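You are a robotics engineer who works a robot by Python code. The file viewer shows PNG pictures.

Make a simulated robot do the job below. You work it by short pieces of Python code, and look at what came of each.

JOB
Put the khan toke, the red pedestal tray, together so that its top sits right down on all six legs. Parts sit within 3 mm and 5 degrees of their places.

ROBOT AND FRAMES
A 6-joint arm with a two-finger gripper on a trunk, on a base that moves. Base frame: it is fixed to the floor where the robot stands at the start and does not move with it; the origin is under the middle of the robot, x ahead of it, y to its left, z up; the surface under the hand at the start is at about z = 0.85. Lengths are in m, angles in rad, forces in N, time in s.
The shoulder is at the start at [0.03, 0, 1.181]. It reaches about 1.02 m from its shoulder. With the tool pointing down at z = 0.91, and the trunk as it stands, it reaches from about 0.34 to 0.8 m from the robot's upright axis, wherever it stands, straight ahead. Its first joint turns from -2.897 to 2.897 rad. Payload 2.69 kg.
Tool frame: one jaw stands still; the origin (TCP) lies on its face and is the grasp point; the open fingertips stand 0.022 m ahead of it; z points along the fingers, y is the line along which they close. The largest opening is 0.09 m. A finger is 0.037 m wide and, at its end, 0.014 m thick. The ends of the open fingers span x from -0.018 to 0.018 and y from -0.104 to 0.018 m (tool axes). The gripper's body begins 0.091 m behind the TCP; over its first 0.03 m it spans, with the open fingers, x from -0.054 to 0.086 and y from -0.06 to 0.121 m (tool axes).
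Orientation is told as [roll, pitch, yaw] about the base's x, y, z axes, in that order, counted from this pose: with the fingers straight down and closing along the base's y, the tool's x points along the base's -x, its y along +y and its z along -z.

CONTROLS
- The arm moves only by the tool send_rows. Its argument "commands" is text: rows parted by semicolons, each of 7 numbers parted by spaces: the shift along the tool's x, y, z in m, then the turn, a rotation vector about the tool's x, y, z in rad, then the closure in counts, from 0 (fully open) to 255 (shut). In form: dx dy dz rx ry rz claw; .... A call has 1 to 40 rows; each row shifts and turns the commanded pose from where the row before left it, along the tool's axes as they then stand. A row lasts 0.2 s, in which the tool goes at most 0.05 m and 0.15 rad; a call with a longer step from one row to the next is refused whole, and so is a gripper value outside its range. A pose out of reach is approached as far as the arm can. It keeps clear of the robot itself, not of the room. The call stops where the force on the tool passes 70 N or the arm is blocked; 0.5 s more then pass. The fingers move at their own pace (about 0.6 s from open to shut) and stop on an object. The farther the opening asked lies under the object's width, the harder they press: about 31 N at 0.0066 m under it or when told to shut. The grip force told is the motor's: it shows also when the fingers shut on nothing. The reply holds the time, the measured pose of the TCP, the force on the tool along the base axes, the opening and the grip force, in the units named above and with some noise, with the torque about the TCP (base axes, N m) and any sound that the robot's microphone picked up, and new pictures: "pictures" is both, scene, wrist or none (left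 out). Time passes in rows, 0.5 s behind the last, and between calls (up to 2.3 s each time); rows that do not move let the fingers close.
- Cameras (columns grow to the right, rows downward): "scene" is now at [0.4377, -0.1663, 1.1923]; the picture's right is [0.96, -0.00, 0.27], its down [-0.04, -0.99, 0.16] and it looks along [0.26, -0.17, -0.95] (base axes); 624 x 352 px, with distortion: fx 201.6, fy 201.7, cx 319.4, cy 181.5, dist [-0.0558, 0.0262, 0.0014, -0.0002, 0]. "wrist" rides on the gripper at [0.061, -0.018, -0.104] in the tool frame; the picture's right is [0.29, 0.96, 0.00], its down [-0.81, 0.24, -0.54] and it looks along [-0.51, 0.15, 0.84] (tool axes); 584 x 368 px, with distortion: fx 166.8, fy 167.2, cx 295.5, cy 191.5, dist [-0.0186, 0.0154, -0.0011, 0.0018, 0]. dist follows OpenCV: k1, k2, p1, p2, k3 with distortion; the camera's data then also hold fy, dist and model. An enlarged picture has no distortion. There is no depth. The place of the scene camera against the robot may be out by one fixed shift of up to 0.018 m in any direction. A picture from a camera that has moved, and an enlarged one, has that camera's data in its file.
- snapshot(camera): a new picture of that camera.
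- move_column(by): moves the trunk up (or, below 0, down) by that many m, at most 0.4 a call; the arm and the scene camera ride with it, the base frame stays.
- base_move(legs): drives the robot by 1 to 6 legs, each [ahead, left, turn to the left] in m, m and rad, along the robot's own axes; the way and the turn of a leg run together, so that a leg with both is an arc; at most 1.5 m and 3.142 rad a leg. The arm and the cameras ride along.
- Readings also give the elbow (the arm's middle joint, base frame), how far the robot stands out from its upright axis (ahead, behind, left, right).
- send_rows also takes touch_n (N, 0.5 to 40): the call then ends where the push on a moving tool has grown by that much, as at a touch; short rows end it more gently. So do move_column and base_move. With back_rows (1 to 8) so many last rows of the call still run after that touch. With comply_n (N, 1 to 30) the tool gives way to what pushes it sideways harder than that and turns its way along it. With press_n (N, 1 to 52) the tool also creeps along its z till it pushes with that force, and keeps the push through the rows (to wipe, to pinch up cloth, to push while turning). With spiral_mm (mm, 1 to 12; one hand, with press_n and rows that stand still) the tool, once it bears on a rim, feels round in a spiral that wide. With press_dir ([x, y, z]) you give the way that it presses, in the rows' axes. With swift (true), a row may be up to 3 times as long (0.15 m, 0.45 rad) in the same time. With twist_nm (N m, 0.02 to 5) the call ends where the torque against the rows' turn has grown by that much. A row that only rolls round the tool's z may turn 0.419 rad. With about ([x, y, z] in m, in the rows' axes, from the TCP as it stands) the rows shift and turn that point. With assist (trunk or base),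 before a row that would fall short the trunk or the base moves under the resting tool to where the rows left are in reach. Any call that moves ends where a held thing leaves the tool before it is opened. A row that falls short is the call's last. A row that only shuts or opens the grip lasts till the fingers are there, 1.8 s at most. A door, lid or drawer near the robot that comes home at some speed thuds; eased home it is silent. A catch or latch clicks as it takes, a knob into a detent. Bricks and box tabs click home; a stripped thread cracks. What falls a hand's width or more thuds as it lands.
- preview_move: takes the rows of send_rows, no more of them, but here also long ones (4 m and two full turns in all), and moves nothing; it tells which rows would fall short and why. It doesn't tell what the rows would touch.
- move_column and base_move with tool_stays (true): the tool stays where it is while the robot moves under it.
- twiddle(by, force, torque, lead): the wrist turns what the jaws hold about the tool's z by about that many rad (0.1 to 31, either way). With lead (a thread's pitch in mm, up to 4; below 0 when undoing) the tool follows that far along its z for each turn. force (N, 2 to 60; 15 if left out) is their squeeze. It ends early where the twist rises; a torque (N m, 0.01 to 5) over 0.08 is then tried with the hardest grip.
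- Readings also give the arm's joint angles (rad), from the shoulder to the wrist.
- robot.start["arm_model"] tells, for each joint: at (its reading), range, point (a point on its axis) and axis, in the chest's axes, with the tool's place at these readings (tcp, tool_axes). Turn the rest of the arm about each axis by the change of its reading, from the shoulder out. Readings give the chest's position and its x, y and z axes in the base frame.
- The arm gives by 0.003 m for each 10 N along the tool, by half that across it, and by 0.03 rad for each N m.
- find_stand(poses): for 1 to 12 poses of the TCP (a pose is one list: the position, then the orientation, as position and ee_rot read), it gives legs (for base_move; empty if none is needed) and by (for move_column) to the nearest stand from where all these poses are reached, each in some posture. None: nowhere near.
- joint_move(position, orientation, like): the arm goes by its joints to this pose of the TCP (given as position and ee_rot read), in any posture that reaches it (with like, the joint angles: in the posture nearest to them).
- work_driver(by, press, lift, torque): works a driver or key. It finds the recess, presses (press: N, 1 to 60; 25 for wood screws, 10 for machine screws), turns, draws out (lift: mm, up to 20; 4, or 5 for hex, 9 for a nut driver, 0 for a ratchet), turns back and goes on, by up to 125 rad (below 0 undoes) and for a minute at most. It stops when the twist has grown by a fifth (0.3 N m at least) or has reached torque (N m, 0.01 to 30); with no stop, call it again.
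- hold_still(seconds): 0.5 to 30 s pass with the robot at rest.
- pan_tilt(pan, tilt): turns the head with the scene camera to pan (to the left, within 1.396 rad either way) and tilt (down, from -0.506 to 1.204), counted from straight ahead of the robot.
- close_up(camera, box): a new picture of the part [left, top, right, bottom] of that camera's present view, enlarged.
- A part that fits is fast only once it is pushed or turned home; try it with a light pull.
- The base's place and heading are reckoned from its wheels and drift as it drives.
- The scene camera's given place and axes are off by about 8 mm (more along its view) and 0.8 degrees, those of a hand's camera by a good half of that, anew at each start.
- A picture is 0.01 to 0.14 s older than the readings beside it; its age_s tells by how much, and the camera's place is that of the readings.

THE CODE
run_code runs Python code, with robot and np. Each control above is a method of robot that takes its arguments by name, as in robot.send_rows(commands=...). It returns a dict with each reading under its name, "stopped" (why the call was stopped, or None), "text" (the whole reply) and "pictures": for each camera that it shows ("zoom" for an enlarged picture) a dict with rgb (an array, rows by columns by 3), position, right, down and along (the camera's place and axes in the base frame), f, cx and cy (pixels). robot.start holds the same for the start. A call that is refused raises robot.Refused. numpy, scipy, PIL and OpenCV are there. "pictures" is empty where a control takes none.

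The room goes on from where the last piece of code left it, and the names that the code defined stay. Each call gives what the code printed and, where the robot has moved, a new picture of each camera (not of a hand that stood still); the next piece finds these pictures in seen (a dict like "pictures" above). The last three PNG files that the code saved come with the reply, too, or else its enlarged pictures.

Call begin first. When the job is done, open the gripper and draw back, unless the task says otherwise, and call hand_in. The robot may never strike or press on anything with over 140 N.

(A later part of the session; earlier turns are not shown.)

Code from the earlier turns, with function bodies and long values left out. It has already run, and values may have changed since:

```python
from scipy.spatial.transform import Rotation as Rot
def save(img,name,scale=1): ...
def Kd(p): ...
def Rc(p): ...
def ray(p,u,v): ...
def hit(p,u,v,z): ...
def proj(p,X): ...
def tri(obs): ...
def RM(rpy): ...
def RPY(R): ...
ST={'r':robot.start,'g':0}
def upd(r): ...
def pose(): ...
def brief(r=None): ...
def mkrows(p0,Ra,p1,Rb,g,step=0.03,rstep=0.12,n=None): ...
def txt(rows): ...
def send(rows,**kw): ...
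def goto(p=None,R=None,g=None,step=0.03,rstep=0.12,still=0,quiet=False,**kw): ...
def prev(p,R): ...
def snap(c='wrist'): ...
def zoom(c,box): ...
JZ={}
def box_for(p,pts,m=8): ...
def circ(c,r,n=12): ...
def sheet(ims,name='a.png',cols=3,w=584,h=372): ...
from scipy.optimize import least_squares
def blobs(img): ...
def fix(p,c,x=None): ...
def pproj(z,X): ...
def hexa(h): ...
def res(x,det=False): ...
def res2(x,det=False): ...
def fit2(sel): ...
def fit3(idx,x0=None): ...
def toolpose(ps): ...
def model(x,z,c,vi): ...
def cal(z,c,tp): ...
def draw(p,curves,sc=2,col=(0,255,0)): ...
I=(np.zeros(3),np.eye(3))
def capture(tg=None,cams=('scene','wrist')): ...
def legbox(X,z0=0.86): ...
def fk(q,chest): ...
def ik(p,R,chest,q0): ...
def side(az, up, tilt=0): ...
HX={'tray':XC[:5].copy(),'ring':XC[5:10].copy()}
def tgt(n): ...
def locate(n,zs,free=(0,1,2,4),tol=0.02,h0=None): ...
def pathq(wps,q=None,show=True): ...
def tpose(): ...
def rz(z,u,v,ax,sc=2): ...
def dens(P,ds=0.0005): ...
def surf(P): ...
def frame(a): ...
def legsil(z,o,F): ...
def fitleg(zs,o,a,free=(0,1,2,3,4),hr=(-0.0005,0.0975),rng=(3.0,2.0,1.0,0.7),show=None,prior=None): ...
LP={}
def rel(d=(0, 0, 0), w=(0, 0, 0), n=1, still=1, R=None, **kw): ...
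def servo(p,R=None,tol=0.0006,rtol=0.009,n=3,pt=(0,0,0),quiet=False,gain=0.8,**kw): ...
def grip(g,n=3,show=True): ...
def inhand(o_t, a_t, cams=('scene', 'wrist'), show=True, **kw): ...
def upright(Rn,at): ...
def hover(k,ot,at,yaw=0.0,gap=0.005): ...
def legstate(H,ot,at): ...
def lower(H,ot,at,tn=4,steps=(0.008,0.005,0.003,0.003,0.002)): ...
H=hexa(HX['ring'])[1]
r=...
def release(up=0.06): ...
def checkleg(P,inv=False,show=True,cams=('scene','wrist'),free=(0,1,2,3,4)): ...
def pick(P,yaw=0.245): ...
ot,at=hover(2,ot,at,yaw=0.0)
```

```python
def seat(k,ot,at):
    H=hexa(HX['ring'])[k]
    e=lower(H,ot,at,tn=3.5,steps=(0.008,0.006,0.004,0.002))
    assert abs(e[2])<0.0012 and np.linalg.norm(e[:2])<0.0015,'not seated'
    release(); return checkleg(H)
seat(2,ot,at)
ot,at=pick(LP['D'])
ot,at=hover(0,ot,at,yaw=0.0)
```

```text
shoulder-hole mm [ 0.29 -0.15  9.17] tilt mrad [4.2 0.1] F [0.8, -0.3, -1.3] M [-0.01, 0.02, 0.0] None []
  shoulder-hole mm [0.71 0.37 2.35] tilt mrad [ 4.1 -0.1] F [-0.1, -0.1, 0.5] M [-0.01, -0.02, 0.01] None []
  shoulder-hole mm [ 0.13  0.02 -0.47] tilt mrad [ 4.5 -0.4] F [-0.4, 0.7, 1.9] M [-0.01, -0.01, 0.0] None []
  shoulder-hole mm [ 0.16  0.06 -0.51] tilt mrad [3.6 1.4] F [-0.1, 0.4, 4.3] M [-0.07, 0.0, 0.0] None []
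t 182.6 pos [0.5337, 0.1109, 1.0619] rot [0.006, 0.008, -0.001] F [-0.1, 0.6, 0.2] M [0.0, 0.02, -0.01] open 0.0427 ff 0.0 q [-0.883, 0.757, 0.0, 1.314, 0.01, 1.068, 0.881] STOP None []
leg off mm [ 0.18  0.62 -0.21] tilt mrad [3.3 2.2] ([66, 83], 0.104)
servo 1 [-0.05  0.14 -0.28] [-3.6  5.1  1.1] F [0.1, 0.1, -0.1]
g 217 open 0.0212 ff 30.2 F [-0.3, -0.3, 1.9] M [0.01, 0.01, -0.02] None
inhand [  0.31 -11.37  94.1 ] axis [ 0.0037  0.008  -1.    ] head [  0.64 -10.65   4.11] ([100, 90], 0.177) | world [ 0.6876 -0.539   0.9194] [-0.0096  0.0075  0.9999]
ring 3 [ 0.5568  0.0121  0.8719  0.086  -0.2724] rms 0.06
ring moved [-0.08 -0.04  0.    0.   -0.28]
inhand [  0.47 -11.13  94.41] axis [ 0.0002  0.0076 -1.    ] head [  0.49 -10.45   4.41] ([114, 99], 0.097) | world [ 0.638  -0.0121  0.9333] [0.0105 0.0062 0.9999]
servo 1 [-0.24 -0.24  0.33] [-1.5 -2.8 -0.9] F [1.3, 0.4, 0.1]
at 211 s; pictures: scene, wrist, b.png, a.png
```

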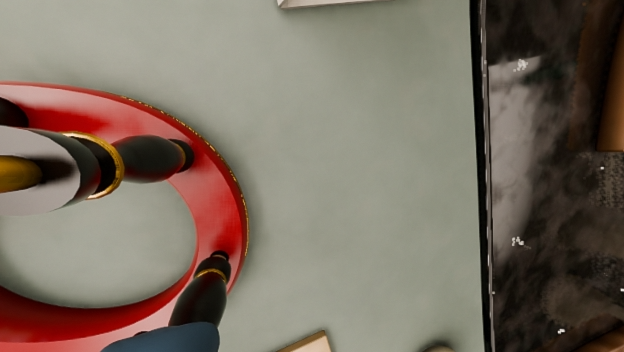

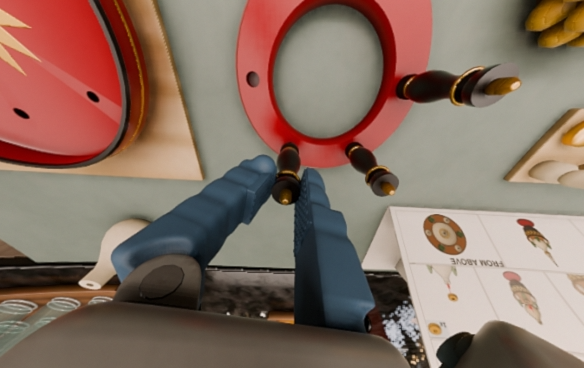

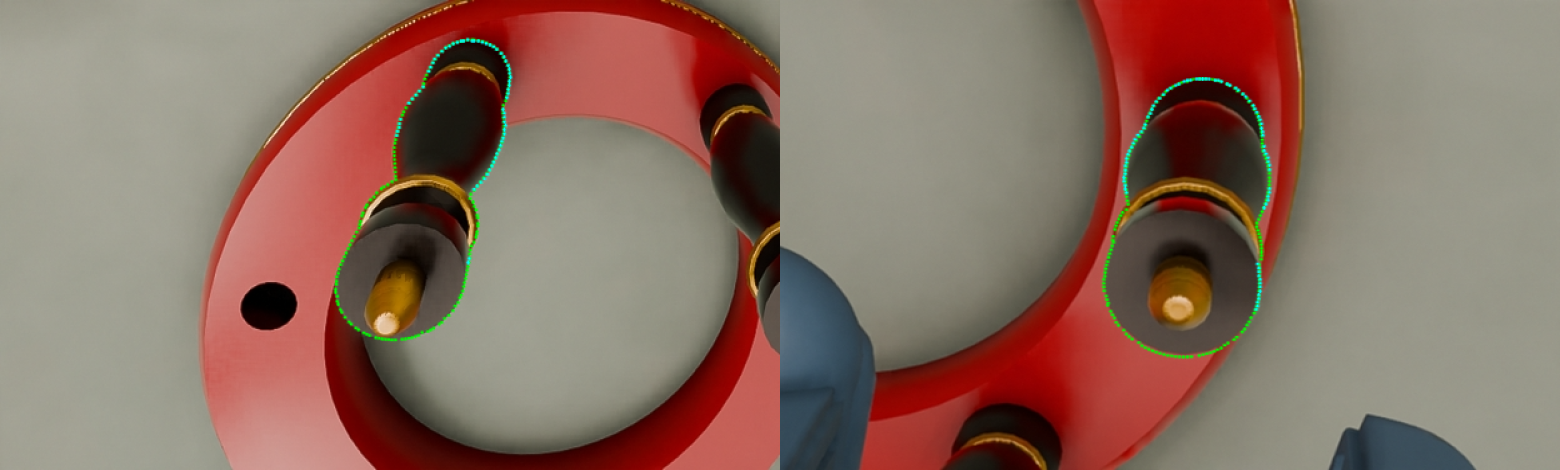

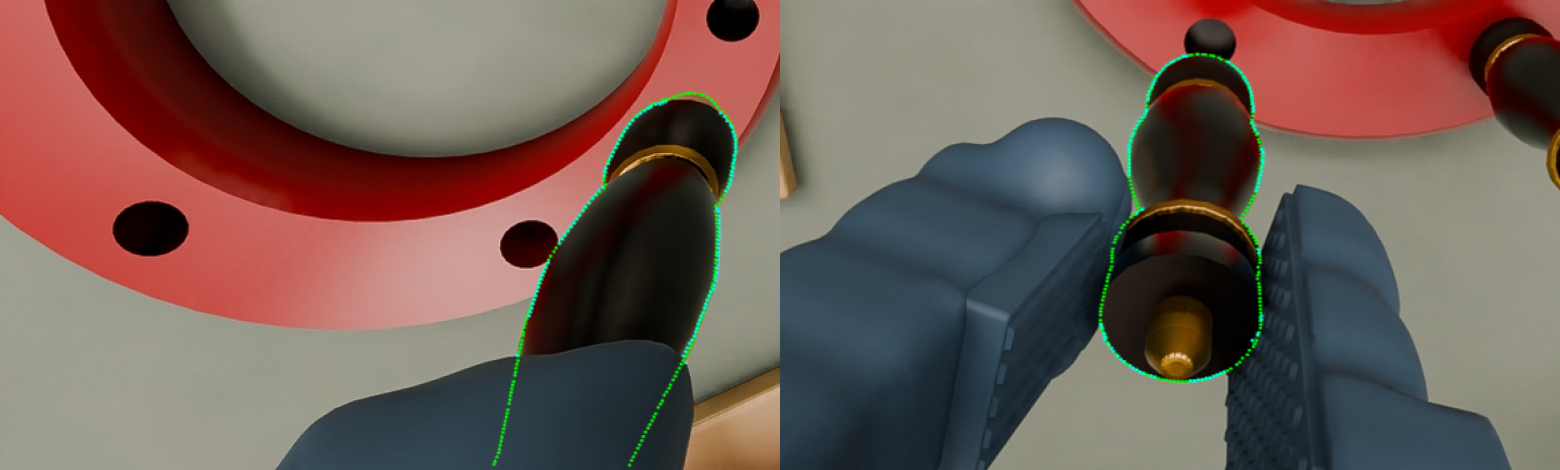

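```python
def locate(n,zs,free=(0,1,2,4),tol=0.008,h0=None):
    h=(HX[n] if h0 is None else h0).copy(); H=hexa(h); ob=[]
    for z in zs:
        for u,w,a in blobs(z['rgb']):
            X=hit(z,u,w,h[2]); d=np.linalg.norm(H-X,axis=1); k=d.argmin()
            if d[k]<tol: ob.append((z,k,u,w))
    if not ob: print(n,'no holes seen'); return h
    free=list(free)
    def f(y):
        hh=h.copy();hh[free]=y;H=hexa(hh)
        return np.concatenate([(pproj(z,H[k])[0]-[u,w])/z['f']*((H[k]-z['position'])@z['along'])*1000 for z,k,u,w in ob]+[(y-h[free])*np.array([30,30,30,30,3])[free]])
    s=least_squares(f,h[free],loss='soft_l1',f_scale=0.3,x_scale=0.001); h=h.copy(); h[free]=s.x
    print(n,[int(o[1]) for o in ob],h,'rms',np.sqrt((s.fun**2).mean()).round(2)); return h
seat(0,ot,at)
ot,at=pick(LP['F'])
ot,at=hover(3,ot,at,yaw=0.0)
```

```text
shoulder-hole mm [-0.15  0.64  8.67] tilt mrad [ 2.8 -1.6] F [0.7, 0.8, -0.7] M [0.02, 0.0, 0.01] None []
  shoulder-hole mm [0.17 0.84 2.76] tilt mrad [ 2.7 -1.6] F [-0.1, 0.3, -0.4] M [0.01, 0.04, -0.01] None []
  shoulder-hole mm [ 0.1   0.95 -0.5 ] tilt mrad [ 1.8 -1. ] F [-0.3, -0.4, 1.5] M [-0.04, 0.03, -0.01] None []
  shoulder-hole mm [ 0.03  1.03 -0.42] tilt mrad [ 2.9 -1.5] F [0.2, -0.4, 0.6] M [0.03, 0.0, -0.01] stopped in row 3: the force on the tool changed by as much as was asked; the commanded pose now lies on the row's line, as far along as the tool got []
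t 224.3 pos [0.6397, 0.0059, 1.0654] rot [0.006, 0.006, 0.0] F [0.0, 0.0, 0.2] M [0.02, 0.0, -0.01] open 0.043 ff 0.1 q [-0.66, 0.756, 0.0, 1.311, 0.007, 1.075, 0.656] STOP None []
leg off mm [-0.03  0.88  0.02] tilt mrad [4.1 2.8] ([77, 57], 0.093)
servo 3 [ 0.55  0.03 -0.29] [-2.8  1.8  2.4] F [0.6, -0.5, -0.1]
g 217 open 0.021 ff 29.8 F [0.5, 0.1, -0.8] M [0.02, 0.04, 0.01] None
inhand [ -0.17 -12.08  93.77] axis [-0.0019  0.0171 -0.9999] head [ -0.34 -10.55   3.78] ([97, 96], 0.145) | world [ 0.7926 -0.5139  0.9202] [-0.0075  0.0133  0.9999]
ring [3, 4, 5, 4] [ 0.5568  0.0121  0.8719  0.086  -0.2717] rms 0.05
ring moved [ 0.08 -0.    0.    0.    0.77]
inhand [ -0.04 -11.76  93.8 ] axis [-0.0037  0.0145 -0.9999] head [ -0.38 -10.46   3.81] ([115, 98], 0.108) | world [0.4735 0.0345 0.9339] [ 0.0022 -0.0057  1.    ]
servo 2 [-0.05 -0.12 -0.06] [-5.7 -2.2  2.3] F [0.3, -0.3, -0.1]
at 254 s; pictures: scene, wrist, b.png, a.png
```

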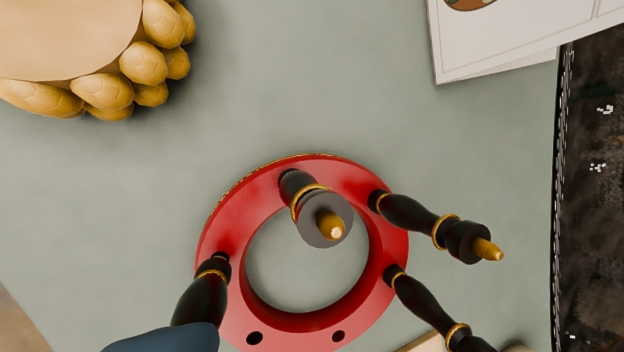

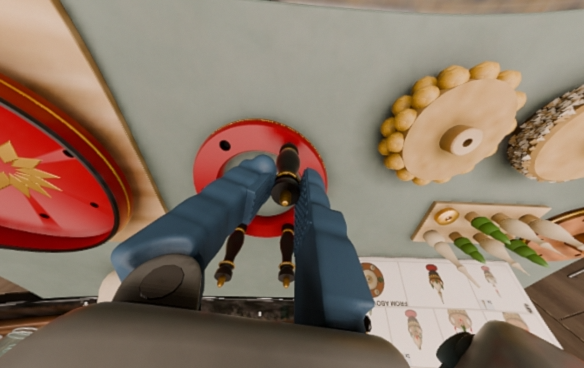

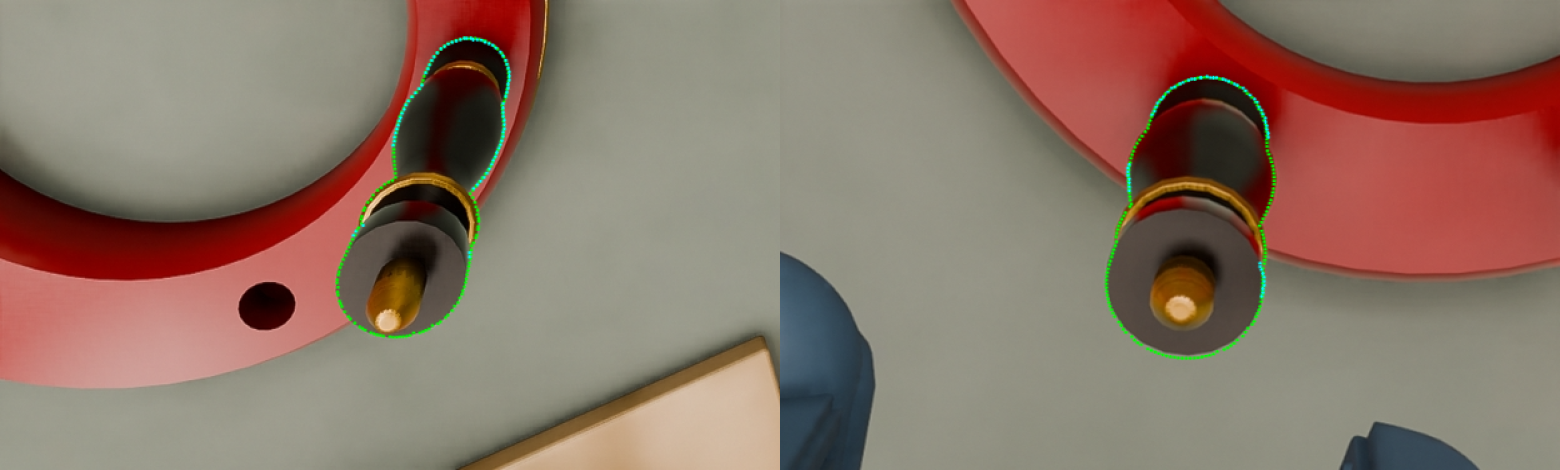

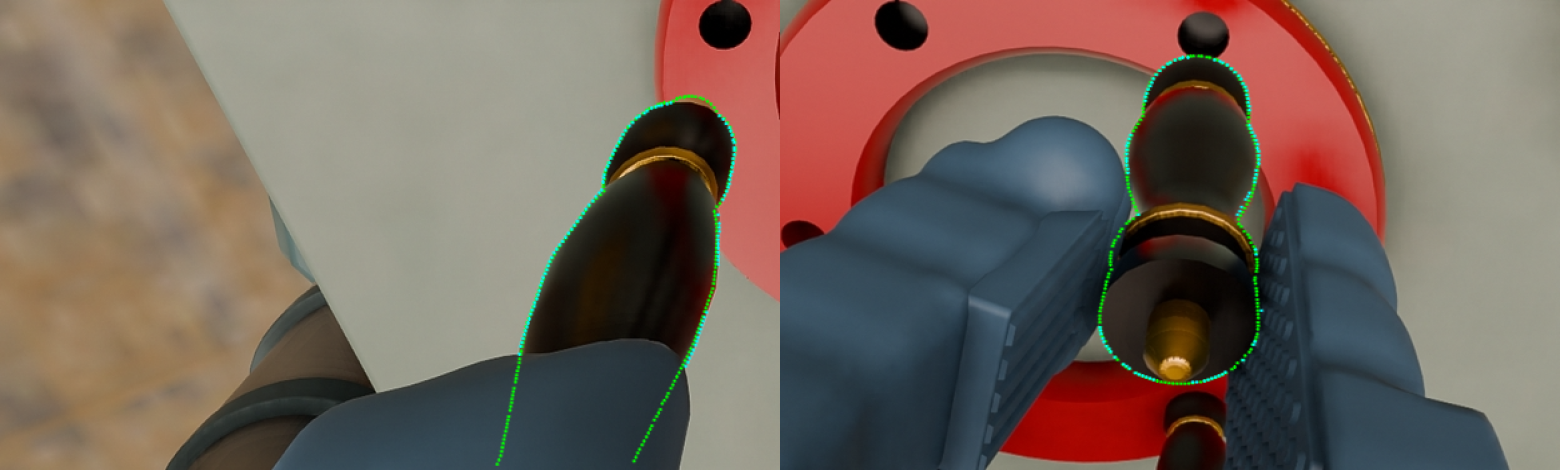

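```python
seat(3,ot,at)
goto([0.47,0.04,1.11],None,quiet=True)
goto([0.6,-0.58,1.09],[0,0,-0.2])
vk=capture({'s':circ([0.65,-0.52,0.87],0.17)},cams=('scene',)); z=vk['z'][('scene','s')]
save(draw(z,[np.array(circ([*LP[k][:2],0.8745],0.0075,24)+circ([*LP[k][:2],0.8745],0.0075,24)[:1]) for k in 'ACDF'],2.2),'a.png')
ch=np.array(ST['r']['chest position'])
for k in 'BDE':
  for az in (1.45,1.55,1.65,1.75):
    print(k,az,*[ik(np.array([*LP[k][:2],zz]),side(az,1),ch,[0.7,1.3,0,1.4,1,1.8,0.3])[0][[3,4,5,6]].round(2) for zz in (0.9085,0.97,1.04)])
```

```text
shoulder-hole mm [-0.04 -0.74  9.16] tilt mrad [ 2.3 -5.7] F [-0.1, 0.3, -0.9] M [-0.03, -0.02, -0.03] None []
  shoulder-hole mm [-0.04 -0.15  2.77] tilt mrad [ 2.3 -5.7] F [0.3, 0.7, -1.3] M [0.01, 0.02, 0.0] None []
  shoulder-hole mm [ 0.03 -0.1  -0.32] tilt mrad [ 2.3 -4.6] F [-0.8, 0.0, -0.3] M [-0.05, 0.05, 0.01] None []
  shoulder-hole mm [-0.06  0.06 -0.14] tilt mrad [ 2.4 -5.7] F [0.5, 0.2, -1.5] M [0.01, -0.01, -0.02] stopped in row 4: the force on the tool changed by as much as was asked; the commanded pose now lies on the row's line, as far along as the tool got []
t 267.0 pos [0.4741, 0.0496, 1.0647] rot [0.017, 0.001, -0.003] F [-0.5, 0.0, -0.7] M [0.02, -0.01, -0.02] open 0.0427 ff 0.0 q [-0.897, 0.552, 0.0, 1.686, 0.012, 0.887, 0.892] STOP None []
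leg off mm [-0.13  0.2  -0.16] tilt mrad [5.1 4. ] ([72, 50], 0.081)
t 273.7 pos [0.598, -0.5807, 1.0892] rot [-0.003, 0.003, -0.202] F [0.2, 0.1, -0.4] M [0.0, -0.04, -0.01] open 0.0427 ff 0.0 q [0.36, 0.405, 0.0, 1.859, -0.003, 0.874, -0.157] STOP None []
B 1.45 [1.39 0.99 1.81 0.34] [1.49 0.99 1.83 0.37] [1.57 1.01 1.86 0.43]
B 1.55 [1.31 0.92 1.87 0.37] [1.41 0.93 1.89 0.4 ] [1.5  0.95 1.92 0.45]
B 1.65 [1.23 0.87 1.93 0.39] [1.34 0.87 1.94 0.41] [1.42 0.89 1.98 0.46]
B 1.75 [1.14 0.81 1.99 0.4 ] [1.26 0.82 2.01 0.42] [1.38 0.83 2.01 0.45]
D 1.45 [1.07 1.16 1.85 0.56] [1.19 1.17 1.85 0.58] [1.29 1.18 1.87 0.63]
D 1.55 [0.95 1.11 1.92 0.61] [1.08 1.12 1.93 0.62] [1.18 1.13 1.95 0.66]
D 1.65 [0.81 1.07 2.01 0.66] [0.97 1.07 2.01 0.66] [1.1  1.09 2.01 0.69]
D 1.75 [0.83 1.01 2.01 0.64] [0.97 1.01 2.01 0.64] [1.1  1.03 2.01 0.67]
E 1.45 [1.09 1.27 1.78 0.58] [1.21 1.27 1.78 0.6 ] [1.3  1.28 1.8  0.65]
E 1.55 [0.96 1.21 1.85 0.63] [1.09 1.21 1.86 0.65] [1.19 1.23 1.87 0.69]
E 1.65 [0.81 1.17 1.94 0.7 ] [0.97 1.17 1.94 0.7 ] [1.08 1.18 1.95 0.73]
E 1.75 [0.69 1.14 2.01 0.75] [0.85 1.13 2.01 0.74] [0.99 1.14 2.01 0.76]
at 274 s; pictures: scene, wrist, b.png, a.png
```

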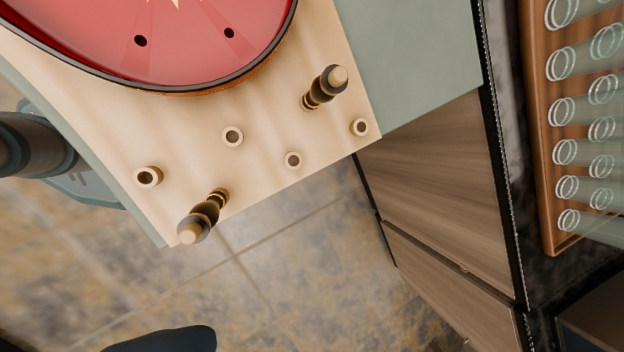

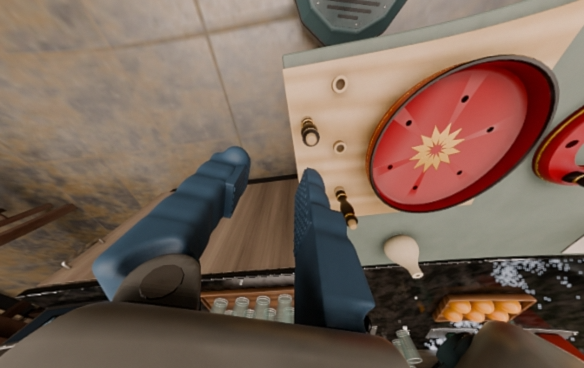

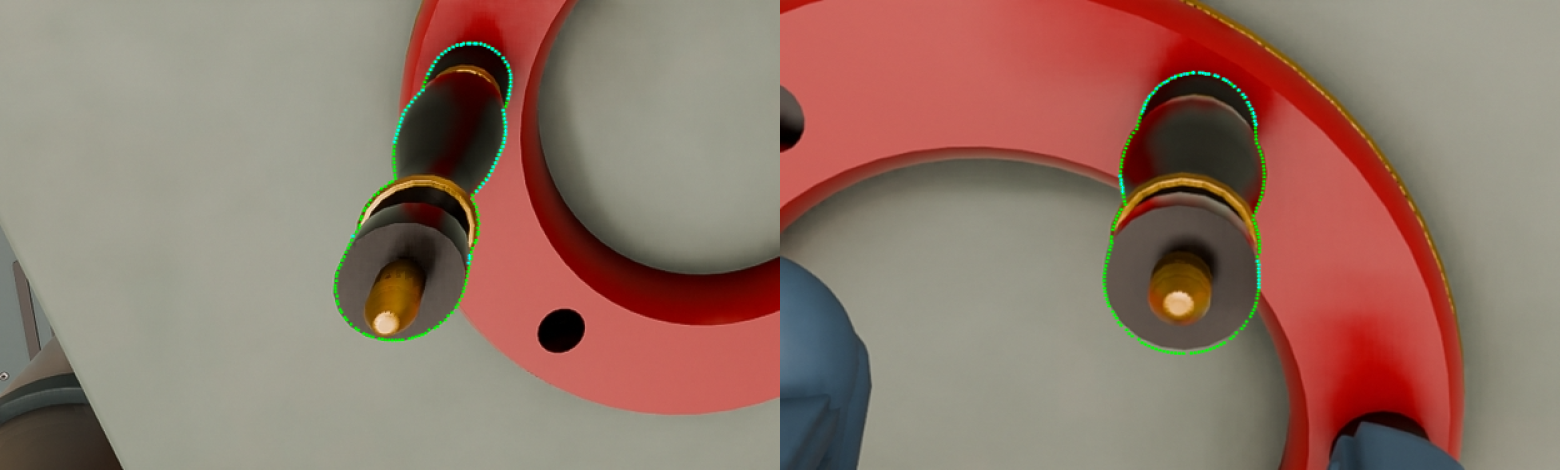

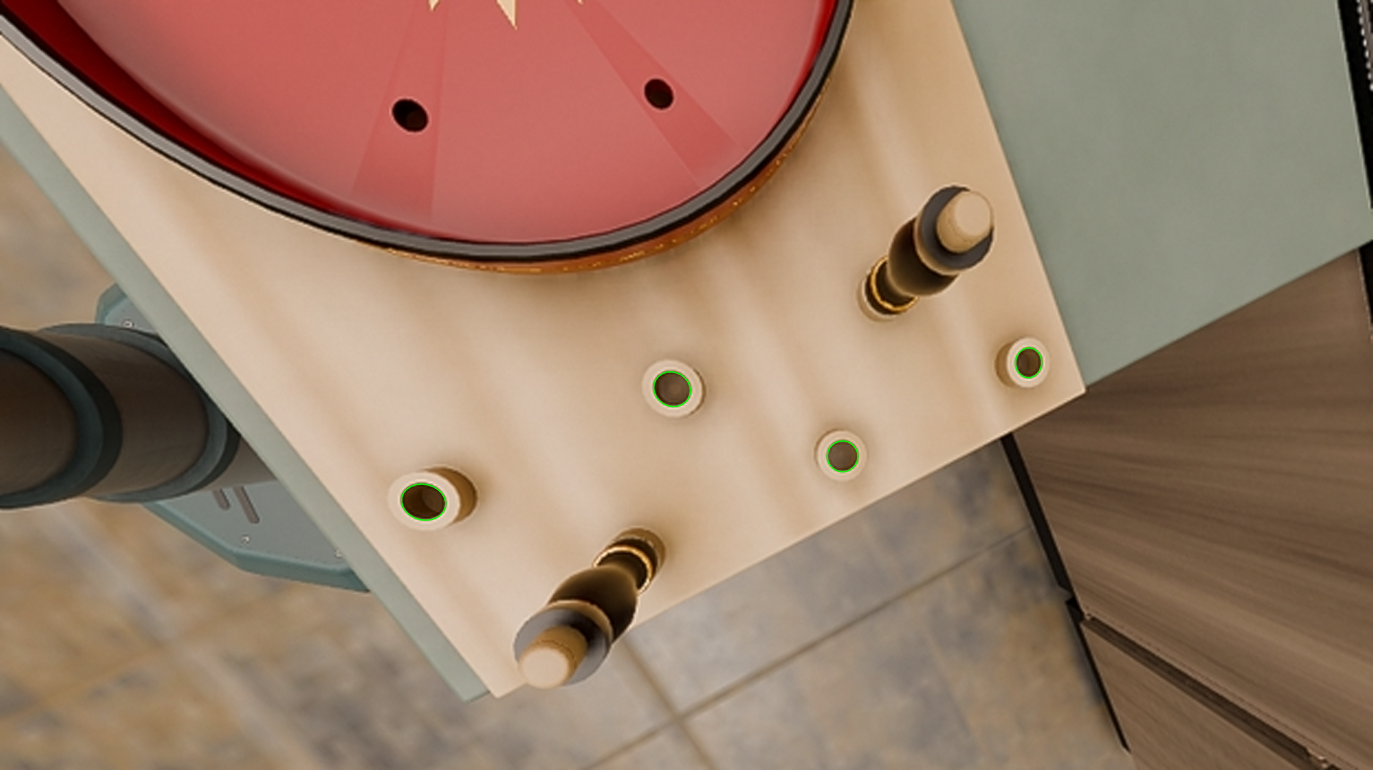

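```python
f2=lambda u,v,zz: hit(z,(u+.5)/2.2-.5,(v+.5)/2.2-.5,zz)
bc1,bc2,tc,tc2=f2(497,697,0.8595),f2(1085,391,0.8595),f2(466,700,0.85),f2(1365,242,0.85); print(bc1,bc2,tc,tc2)
def bodyclear(p,R):
    pts=np.array([bc1+(bc2-bc1)*s for s in np.linspace(0,1,60)]+[tc+(tc2-tc)*s for s in np.linspace(0,1,60)])
    L=(pts-p)@R; k=(L[:,1]>-0.075)&(L[:,1]<0.13); return round(float(L[k,2].min()+0.091),4)
for k in 'BDE':
    for up in (1,-1):
        R=side(1.55,up); print(k,up,bodyclear(np.array([*LP[k][:2],0.92])+R[:,1]*0.012,R))
AZ=1.55; Rs=side(AZ,1); PB=np.array([*LP['B'][:2],0.9365])
W=[([0.56,-0.62,1.13],[0,0,-1.0]),([0.56,-0.64,1.13],[0,0,1.1-np.pi]),([0.56,-0.66,1.12],side(1.1,1)),([0.58,-0.64,1.0],side(1.35,1)),(PB+Rs[:,1]*0.019-Rs[:,2]*0.055,Rs)]
q=pathq(W)
if abs(q[5])<1.98:
    for p,R in W:
        r=goto(p,R)
        if r['stopped']:break
```

```text
[ 0.5047 -0.6149  0.8595] [ 0.8327 -0.5361  0.8595] [ 0.4872 -0.6155  0.85  ] [ 1.0549 -0.4831  0.85  ]
B 1 0.0437
B -1 0.0384
D 1 0.0435
D -1 0.0232
E 1 -0.0174
E -1 -0.0392
[ 0.56 -0.62  1.13] q [0.46 0.32 0.   1.87 0.   0.95 0.54] err 0.0000 jump 0.23 elbow [ 0.27 -0.47  1.55] wrist [ 0.56 -0.62  1.37]
[ 0.56 -0.64  1.13] q [0.5  0.34 0.   1.84 0.   0.96 1.54] err 0.0000 jump 0.20 elbow [ 0.27 -0.48  1.55] wrist [ 0.56 -0.64  1.37]
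[ 0.56 -0.66  1.12] q [0.96 0.88 0.   1.68 1.15 1.83 0.53] err 0.0000 jump 0.27 elbow [ 0.31 -0.68  1.41] wrist [ 0.45 -0.87  1.12]
[ 0.58 -0.64  1.  ] q [0.86 1.19 0.   1.39 1.01 1.89 0.47] err 0.0000 jump 0.16 elbow [ 0.38 -0.7   1.3 ] wrist [ 0.53 -0.87  1.  ]
[ 0.6   -0.62   0.936] q [0.77 1.39 0.   1.11 0.93 1.99 0.5 ] err 0.0000 jump 0.15 elbow [ 0.41 -0.68  1.21] wrist [ 0.6  -0.86  0.94]
at 274 s; pictures: none, as the robot has not moved
```

```python
AZ=1.4; Rs=side(AZ,1); print(bodyclear(PB+Rs[:,1]*0.012,Rs),bodyclear(PB+side(1.5,-1)[:,1]*0.012,side(1.5,-1)))
W[-1]=(PB+Rs[:,1]*0.019-Rs[:,2]*0.055,Rs)
q=pathq(W)
if abs(q[5])<1.96:
    for p,R in W:
        r=goto(p,R)
        if r['stopped']:break
    servo(*W[-1],n=2)
```

```text
0.0308 0.0338
[ 0.56 -0.62  1.13] q [0.46 0.32 0.   1.87 0.   0.95 0.54] err 0.0000 jump 0.23 elbow [ 0.27 -0.47  1.55] wrist [ 0.56 -0.62  1.37]
[ 0.56 -0.64  1.13] q [0.5  0.34 0.   1.84 0.   0.96 1.54] err 0.0000 jump 0.20 elbow [ 0.27 -0.48  1.55] wrist [ 0.56 -0.64  1.37]
[ 0.56 -0.66  1.12] q [0.96 0.88 0.   1.68 1.15 1.83 0.53] err 0.0000 jump 0.27 elbow [ 0.31 -0.68  1.41] wrist [ 0.45 -0.87  1.12]
[ 0.58 -0.64  1.  ] q [0.86 1.19 0.   1.39 1.01 1.89 0.47] err 0.0000 jump 0.16 elbow [ 0.38 -0.7   1.3 ] wrist [ 0.53 -0.87  1.  ]
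[ 0.592 -0.622  0.936] q [0.82 1.33 0.   1.27 1.   1.88 0.44] err 0.0000 jump 0.07 elbow [ 0.4  -0.69  1.24] wrist [ 0.55 -0.86  0.94]
t 276.1 pos [0.5598, -0.6198, 1.1293] rot [0.007, 0.004, -1.003] F [1.1, 0.7, -0.9] M [0.0, 0.01, 0.0] open 0.0427 ff 0.1 q [0.468, 0.312, 0.0, 1.878, 0.009, 0.948, 0.531] STOP None []
t 278.3 pos [0.5619, -0.641, 1.1313] rot [-0.002, -0.001, -2.039] F [-0.4, -0.5, -1.5] M [0.03, -0.02, -0.03] open 0.0427 ff 0.1 q [0.499, 0.335, 0.0, 1.843, -0.002, 0.963, 1.541] STOP None []
t 281.5 pos [0.5589, -0.661, 1.1189] rot [0.38, 1.563, -1.656] F [-0.5, 0.7, -0.4] M [-0.02, 0.01, -0.03] open 0.0427 ff 0.0 q [0.958, 0.867, 0.0, 1.688, 1.147, 1.829, 0.524] STOP None []
t 282.9 pos [0.579, -0.6396, 0.9996] rot [-2.385, 1.57, 2.105] F [0.0, 0.6, -0.1] M [-0.04, -0.01, 0.01] open 0.0427 ff 0.0 q [0.859, 1.176, 0.0, 1.412, 1.007, 1.89, 0.459] STOP None []
t 283.9 pos [0.5918, -0.6211, 0.9374] rot [3.005, 1.566, 1.261] F [-0.7, -0.2, -0.7] M [0.01, -0.03, 0.0] open 0.0427 ff 0.0 q [0.813, 1.319, 0.0, 1.295, 1.0, 1.878, 0.433] STOP None []
servo 2 [-0.41  0.25 -0.23] [-4.   0.8  4.1] F [0.1, -0.4, -0.1]
at 285 s; pictures: scene, wrist
```

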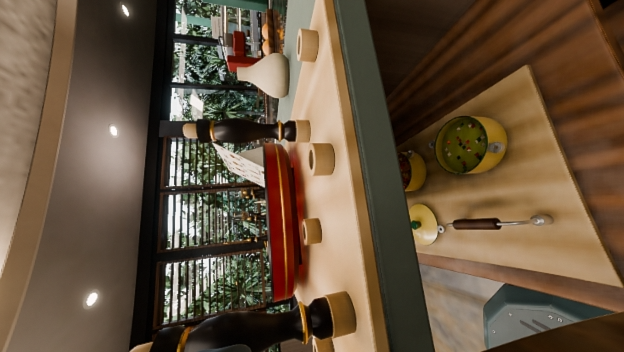

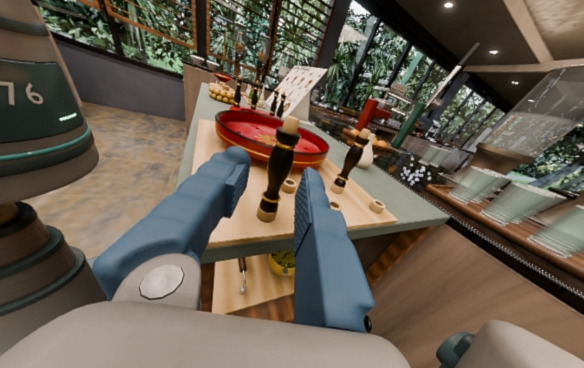

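```python
def hitx(z,u,v,x,sc):
    o,w=ray(z,(u+.5)/sc-.5,(v+.5)/sc-.5); return (o+w*(x-o[0])/w[0])*1000
zc=cal(JZ[190][0],'wrist',I)
for xx in (0.016,0.018): print('moving near base',hitx(zc,530,308,xx,2.5),'near tip',hitx(zc,625,205,xx,2.5),'far base',hitx(zc,503,482,-xx,2.5),'| fixed near base',hitx(zc,845,478,xx,2.5),'far base',hitx(zc,757,660,-xx,2.5),'far tip',hitx(zc,820,185,-xx,2.5))
ZG=0.010
r=goto(PB+Rs[:,1]*0.018-Rs[:,2]*ZG,Rs,step=0.01,touch_n=3)
servo(PB+Rs[:,1]*0.0128-Rs[:,2]*ZG,Rs,touch_n=3)
z=zoom('wrist',[200,100,370,280]); save(z['rgb'],'a.png',2)
```

```text
moving near base [ 16.     -31.9266 -32.0214] near tip [ 16.     -25.7918  -4.5205] far base [-16.     -31.8571 -24.9969] | fixed near base [ 16.       1.0587 -46.5728] far base [-16.       1.9676 -43.7159] far tip [-16.      16.5216  94.7715]
moving near base [ 18.     -31.6066 -34.878 ] near tip [ 18.     -25.6964  -8.3839] far base [-18.     -32.0573 -23.0333] | fixed near base [ 18.       0.171  -48.8967] far base [-18.       2.5483 -42.1845] far tip [-18.      17.4384  99.5001]
t 287.1 pos [0.5981, -0.5772, 0.936] rot [-0.415, 1.568, -2.151] F [-0.4, -0.3, 0.2] M [-0.01, 0.02, 0.02] open 0.0427 ff 0.0 q [0.754, 1.283, 0.0, 1.408, 1.03, 1.81, 0.38] STOP None []
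servo 2 [-0.42  0.08 -0.23] [ 2.5 -1.6 -4.6] F [-0.3, 0.3, 0.1]
at 288 s; pictures: scene, wrist, a.png
```

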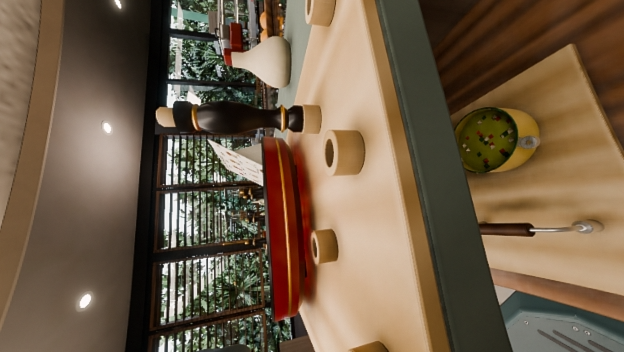

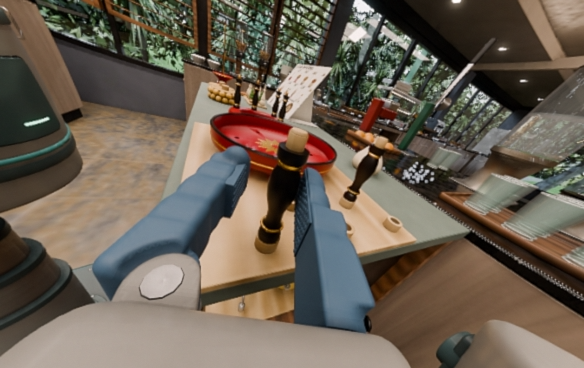

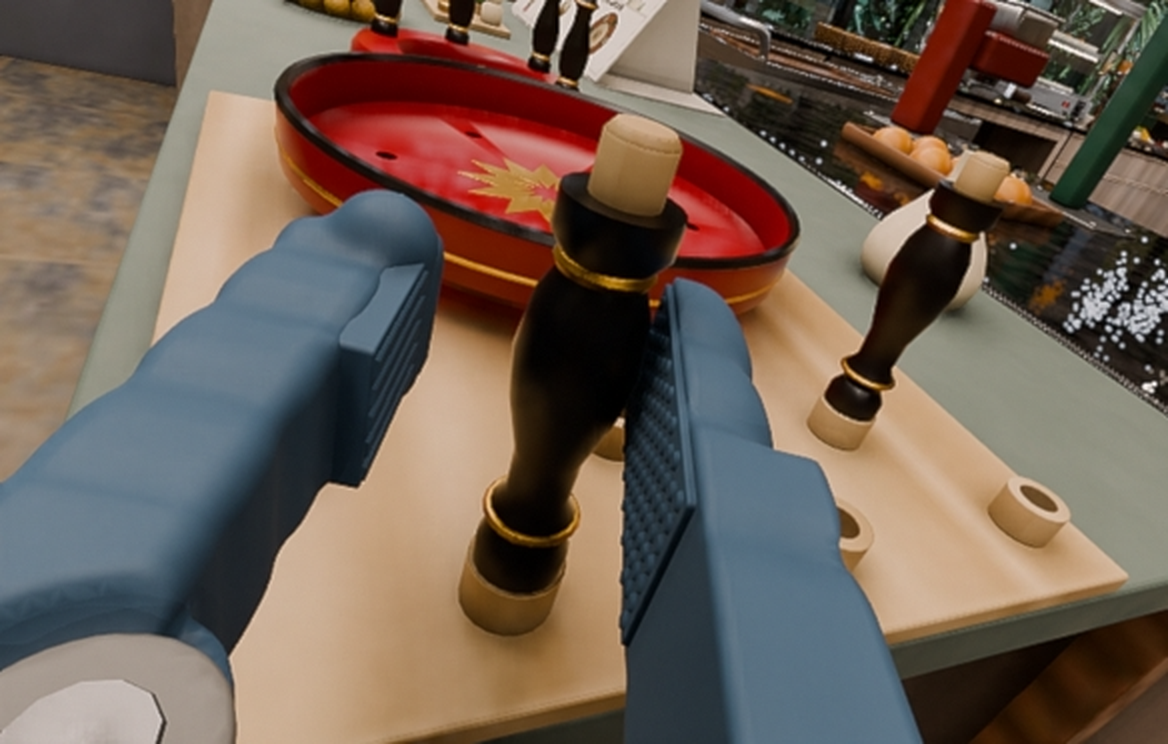

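```python
ZG=0.001
goto(PB+Rs[:,1]*0.0138-Rs[:,2]*ZG,Rs,step=0.005,touch_n=3)
servo(PB+Rs[:,1]*0.0126-Rs[:,2]*ZG,Rs,touch_n=3)
for g in (170,180,189,198,207,216): grip(g,2)
r=rel([0,0,0.022],n=5,touch_n=5);brief()
ot,at=inhand(np.array([0.034,-0.012,ZG]),[-1,0,0],cams=('wrist',))
```

```text
t 289.2 pos [0.5974, -0.5672, 0.9352] rot [1.247, 1.564, -0.499] F [0.5, -0.1, -0.4] M [0.02, 0.03, 0.0] open 0.0427 ff 0.1 q [0.745, 1.271, 0.0, 1.445, 1.04, 1.792, 0.354] STOP None []
servo 2 [-0.16 -0.24 -0.37] [2.8 5.8 3.7] F [0.2, 0.0, 0.0]
g 170 open 0.0295 ff 0.1 F [0.0, -0.3, -0.6] M [0.0, 0.0, 0.01] None
g 180 open 0.0267 ff 0.1 F [-0.3, 0.3, 0.1] M [0.01, -0.03, -0.01] None
g 189 open 0.0239 ff 3.1 F [0.2, 0.1, -0.5] M [0.03, 0.03, 0.04] None
g 198 open 0.0229 ff 16.1 F [-0.7, 0.0, 0.4] M [-0.01, 0.08, 0.0] None
g 207 open 0.0229 ff 30.2 F [-0.4, -0.6, 2.0] M [-0.03, 0.02, 0.03] None
g 216 open 0.0229 ff 30.4 F [-0.2, -0.3, -0.5] M [-0.06, 0.07, 0.04] None
t 296.6 pos [0.5939, -0.5656, 0.9573] rot [-2.415, 1.569, 2.125] F [0.2, -0.5, -0.4] M [-0.02, 0.0, -0.03] open 0.0229 ff 30.5 q [0.747, 1.22, 0.0, 1.485, 1.042, 1.801, 0.37] STOP None []
inhand [ 33.4  -12.5    1.87] axis [-0.9999  0.0097  0.0054] head [-56.59 -11.63   2.36] ([106], 0.103) | world [ 0.5825 -0.5633  0.9917] [ 0.0098  0.0061 -0.9999]
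at 297 s; pictures: scene, wrist, a.png
```

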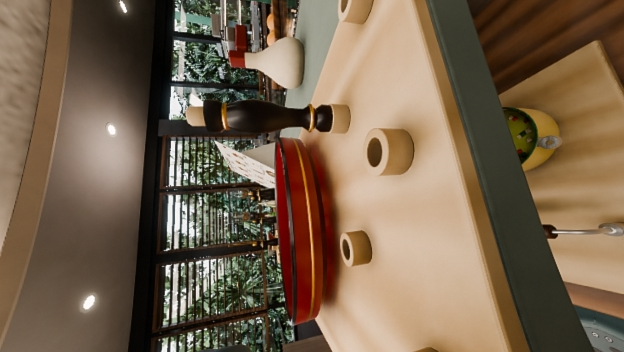

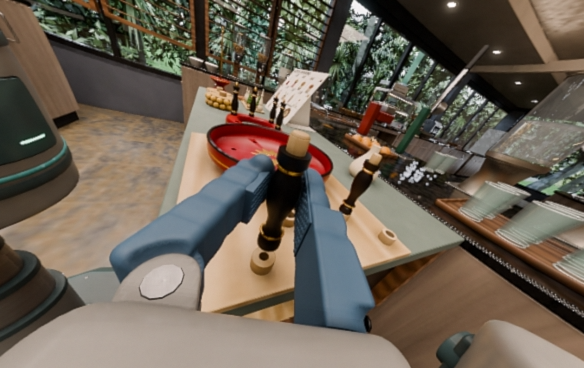

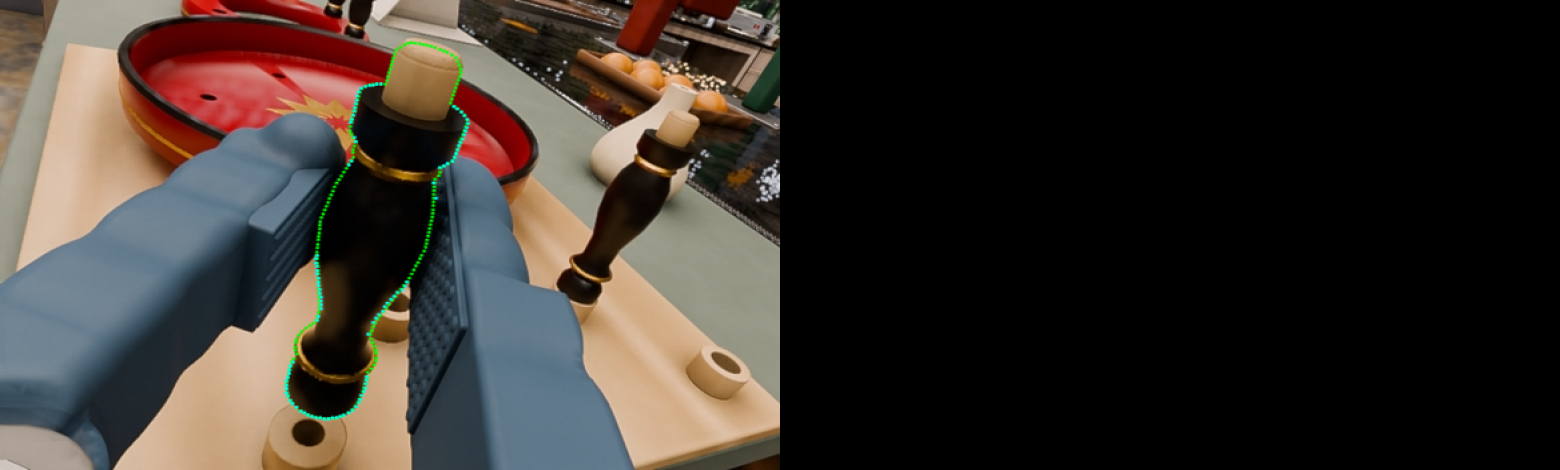

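```python
def flip():
    P=np.array([0.61,-0.55,1.05]); R=side(1.4,1)
    p=pose()[0]; goto([p[0],p[1],1.05],None,quiet=True)
    goto(P,R)
    for i in (1,2,3):
        r=goto(P,R@Rot.from_rotvec([0,0,-i*np.pi/3]).as_matrix(),rstep=0.1)
        assert not r['stopped']
flip()
SD_=np.array([*LP['D'][:2],0.8745]); Rd=side(1.55,-1)
pathq([(SD_+Rd[:,1]*0.012+[0,0,0.10],Rd),(SD_+Rd[:,1]*0.012+[0,0,0.034],Rd)])
ot2,at2=inhand(ot,at,cams=('wrist',))
```

```text
t 299.2 pos [0.6096, -0.5497, 1.0498] rot [1.933, 1.564, 0.191] F [0.8, -0.7, 0.0] M [-0.02, -0.03, 0.05] open 0.0229 ff 30.3 q [0.707, 1.026, 0.0, 1.595, 1.096, 1.829, 0.45] STOP None []
t 301.9 pos [0.6111, -0.549, 1.0501] rot [1.572, 0.524, -0.173] F [0.4, 0.0, -0.4] M [-0.05, -0.01, 0.02] open 0.0229 ff 30.4 q [0.707, 1.025, 0.0, 1.595, 1.098, 1.826, -0.59] STOP None []
t 304.2 pos [0.6092, -0.5498, 1.0493] rot [1.569, -0.285, -0.169] F [-0.3, 0.7, 0.4] M [0.02, -0.01, 0.04] open 0.0229 ff 30.3 q [0.707, 1.025, 0.0, 1.593, 1.093, 1.826, -1.4] STOP None []
t 304.5 pos [0.6092, -0.5498, 1.0493] rot [1.567, -0.282, -0.168] F [-0.9, 0.6, -0.5] M [-0.01, 0.02, -0.01] open 0.0229 ff 30.3 q [0.707, 1.025, 0.0, 1.593, 1.093, 1.826, -1.4] STOP None []
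[ 0.675 -0.539  0.974] q [ 0.6   1.33  0.    1.15  1.1   1.92 -2.56] err 0.0000 jump 0.20 elbow [ 0.45 -0.63  1.24] wrist [ 0.67 -0.78  0.97]
[ 0.675 -0.539  0.909] q [ 0.6   1.48  0.    1.01  1.09  1.91 -2.57] err 0.0000 jump 0.08 elbow [ 0.46 -0.63  1.18] wrist [ 0.67 -0.78  0.91]
inhand [ 33.23 -12.47   2.8 ] axis [-0.9999  0.0092 -0.0056] head [-56.77 -11.64   2.3 ] ([58], 0.117) | world [ 0.5818 -0.5423  1.0285] [ 0.9424 -0.1668  0.2899]
at 305 s; pictures: scene, wrist, a.png
```

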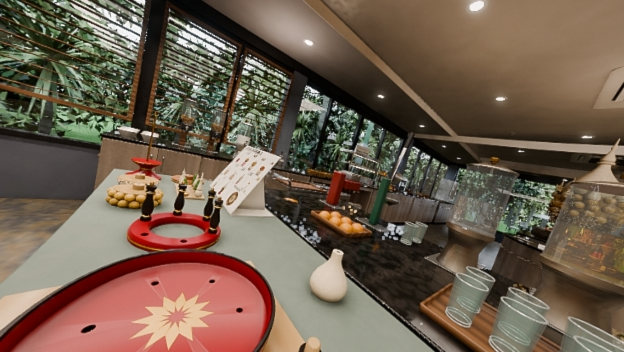

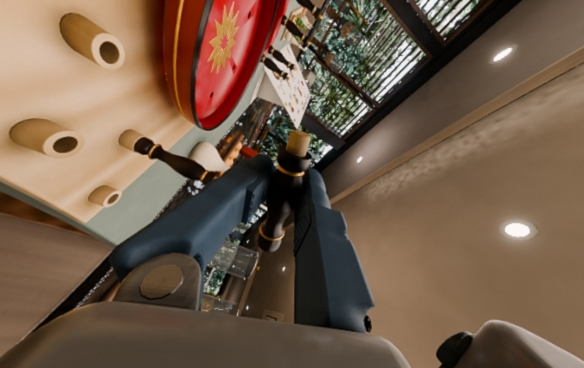

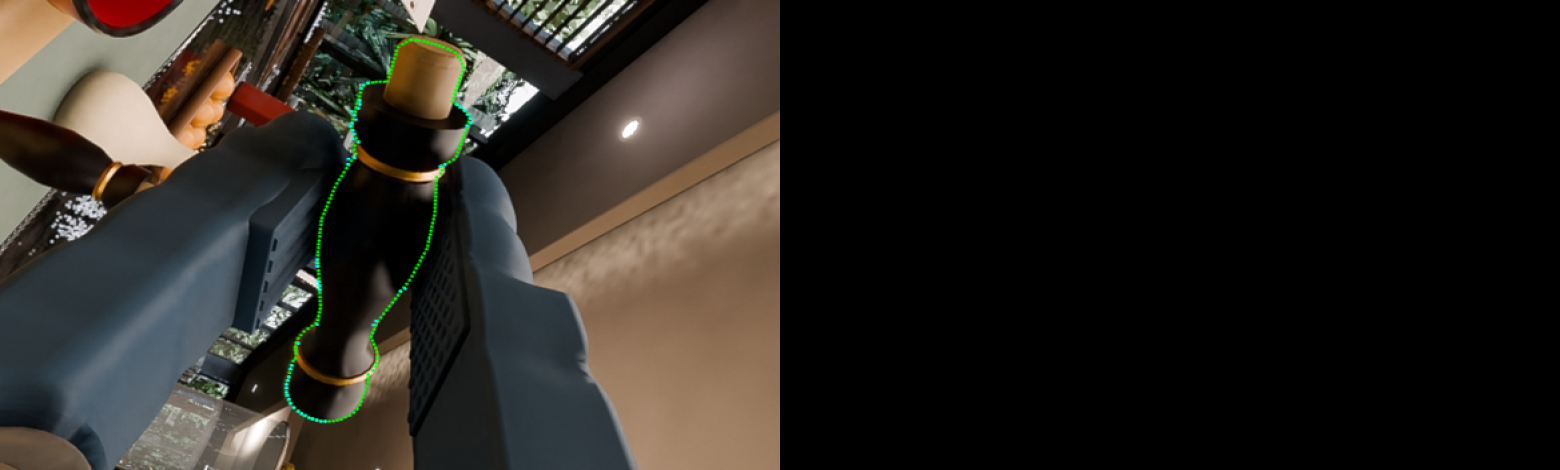

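```python
print(ST['r']['text'])
r=robot.preview_move(commands='0 0 0 0 0 -0.3 216; 0 0 0 0 0 -0.3 216; 0 0 0 0 0 -0.3 216; 0 0 0 0 0 -0.38 216'); print(r['text'])
```

```text
t: 305.0
position: [0.6092, -0.5498, 1.0494]
ee_rot: [1.567, -0.282, -0.168]
wrist_force: [-0.3, 0.2, -0.2]
mean force: [0.27, -0.15, -0.12]
moment: [0.04, 0.03, 0.0]
opening: 0.0229
finger_force: 30.3
joint angles: [0.709, 1.025, 0.0, 1.593, 1.093, 1.826, -1.4]
elbow: [0.4008, -0.64, 1.3577]
trunk travel left (down, up): [-0.25, 0.29]
robot x, y, heading: [0.0874, -0.3982, -0.003]
stands out: [0.553, 0.27, 0.27, 0.437]
chest position: [0.0926, -0.4025, 1.1819]
chest axes: [[1.0, 0.0003, -0.0031], [-0.0003, 1.0, 0.0021], [0.0031, -0.0021, 1.0]]
head pan, tilt: [-0.272, 0.168]
would fall short: row 1, 2, 3, 4 (row 1: the arm would meet the robot's body; short by 0.0 m and 0.314 rad; another posture of the arm reaches the last pose; with assist the robot looks for a place from which the rows are in reach)
at 305 s; pictures: scene, wrist
```

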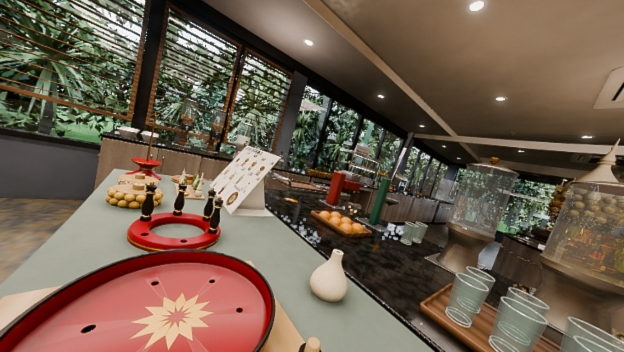

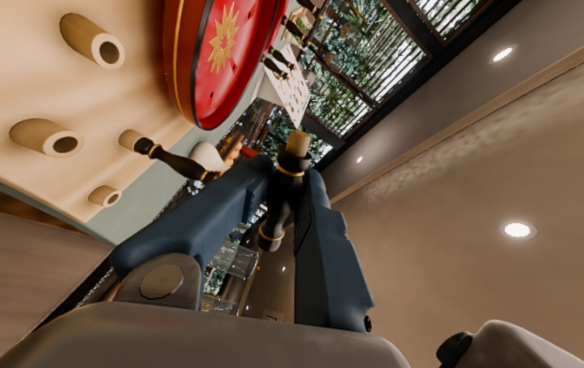

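```python
def prevpath(wps):
    p,R=pose();rows=[];ends=[]
    for p1,R1 in wps:
        R1=np.array(R1,float); R1=RM(R1) if R1.shape==(3,) else R1
        rows+=mkrows(p,R,np.array(p1),R1,ST['g'],0.1,0.25); ends.append(len(rows)); p,R=np.array(p1),R1
    r=robot.preview_move(commands=txt(rows)); print(ends,r['text']); return r
Rz=lambda a: Rot.from_rotvec([0,0,a]).as_matrix()
P=np.array([0.61,-0.55,1.05])
for tilt,az in ((0.4,1.3),(0.7,1.2)):
    Rt=side(az,1,tilt)
    W=[(P,Rt@Rz(-1.5)),(P,Rt@Rz(-2.3)),(P,Rt@Rz(-np.pi)),(P,side(1.45,-1)),(SD_+Rd[:,1]*0.012+[0,0,0.10],Rd),(SD_+Rd[:,1]*0.012+[0,0,0.034],Rd)]
    pathq(W);prevpath(W)
```

```text
[ 0.61 -0.55  1.05] q [ 0.7   0.82  0.    1.74  1.01  1.46 -0.97] err 0.0000 jump 0.23 elbow [ 0.37 -0.61  1.43] wrist [ 0.55 -0.76  1.14]
[ 0.61 -0.55  1.05] q [ 0.7   0.82  0.    1.74  1.01  1.46 -1.77] err 0.0000 jump 0.27 elbow [ 0.37 -0.61  1.43] wrist [ 0.55 -0.76  1.14]
[ 0.61 -0.55  1.05] q [ 0.7   0.82  0.    1.74  1.01  1.46 -2.61] err 0.0000 jump 0.21 elbow [ 0.37 -0.61  1.43] wrist [ 0.55 -0.76  1.14]
[ 0.61 -0.55  1.05] q [ 0.7   1.06  0.    1.54  1.07  1.86 -2.67] err 0.0000 jump 0.20 elbow [ 0.41 -0.64  1.35] wrist [ 0.58 -0.79  1.05]
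[ 0.675 -0.539  0.974] q [ 0.6   1.33  0.    1.15  1.1   1.92 -2.56] err 0.0000 jump 0.22 elbow [ 0.45 -0.63  1.24] wrist [ 0.67 -0.78  0.97]
[ 0.675 -0.539  0.909] q [ 0.6   1.48  0.    1.01  1.09  1.91 -2.57] err 0.0000 jump 0.08 elbow [ 0.46 -0.63  1.18] wrist [ 0.67 -0.78  0.91]
[3, 7, 11, 13, 15, 16] every row is in reach
[ 0.61 -0.55  1.05] q [ 0.64  0.65  0.    1.86  0.93  1.16 -0.83] err 0.0000 jump 0.18 elbow [ 0.34 -0.57  1.48] wrist [ 0.54 -0.72  1.2 ]
[ 0.61 -0.55  1.05] q [ 0.64  0.65  0.    1.86  0.93  1.16 -1.63] err 0.0000 jump 0.27 elbow [ 0.34 -0.57  1.48] wrist [ 0.54 -0.72  1.2 ]
[ 0.61 -0.55  1.05] q [ 0.64  0.65  0.    1.86  0.93  1.16 -2.47] err 0.0000 jump 0.21 elbow [ 0.34 -0.57  1.48] wrist [ 0.54 -0.72  1.2 ]
[ 0.61 -0.55  1.05] q [ 0.7   1.06  0.    1.54  1.07  1.86 -2.67] err 0.0000 jump 0.24 elbow [ 0.41 -0.64  1.35] wrist [ 0.58 -0.79  1.05]
[ 0.675 -0.539  0.974] q [ 0.6   1.33  0.    1.15  1.1   1.92 -2.56] err 0.0000 jump 0.22 elbow [ 0.45 -0.63  1.24] wrist [ 0.67 -0.78  0.97]
[ 0.675 -0.539  0.909] q [ 0.6   1.48  0.    1.01  1.09  1.91 -2.57] err 0.0000 jump 0.08 elbow [ 0.46 -0.63  1.18] wrist [ 0.67 -0.78  0.91]
[4, 8, 12, 15, 17, 18] every row is in reach
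at 305 s; pictures: scene, wrist
```

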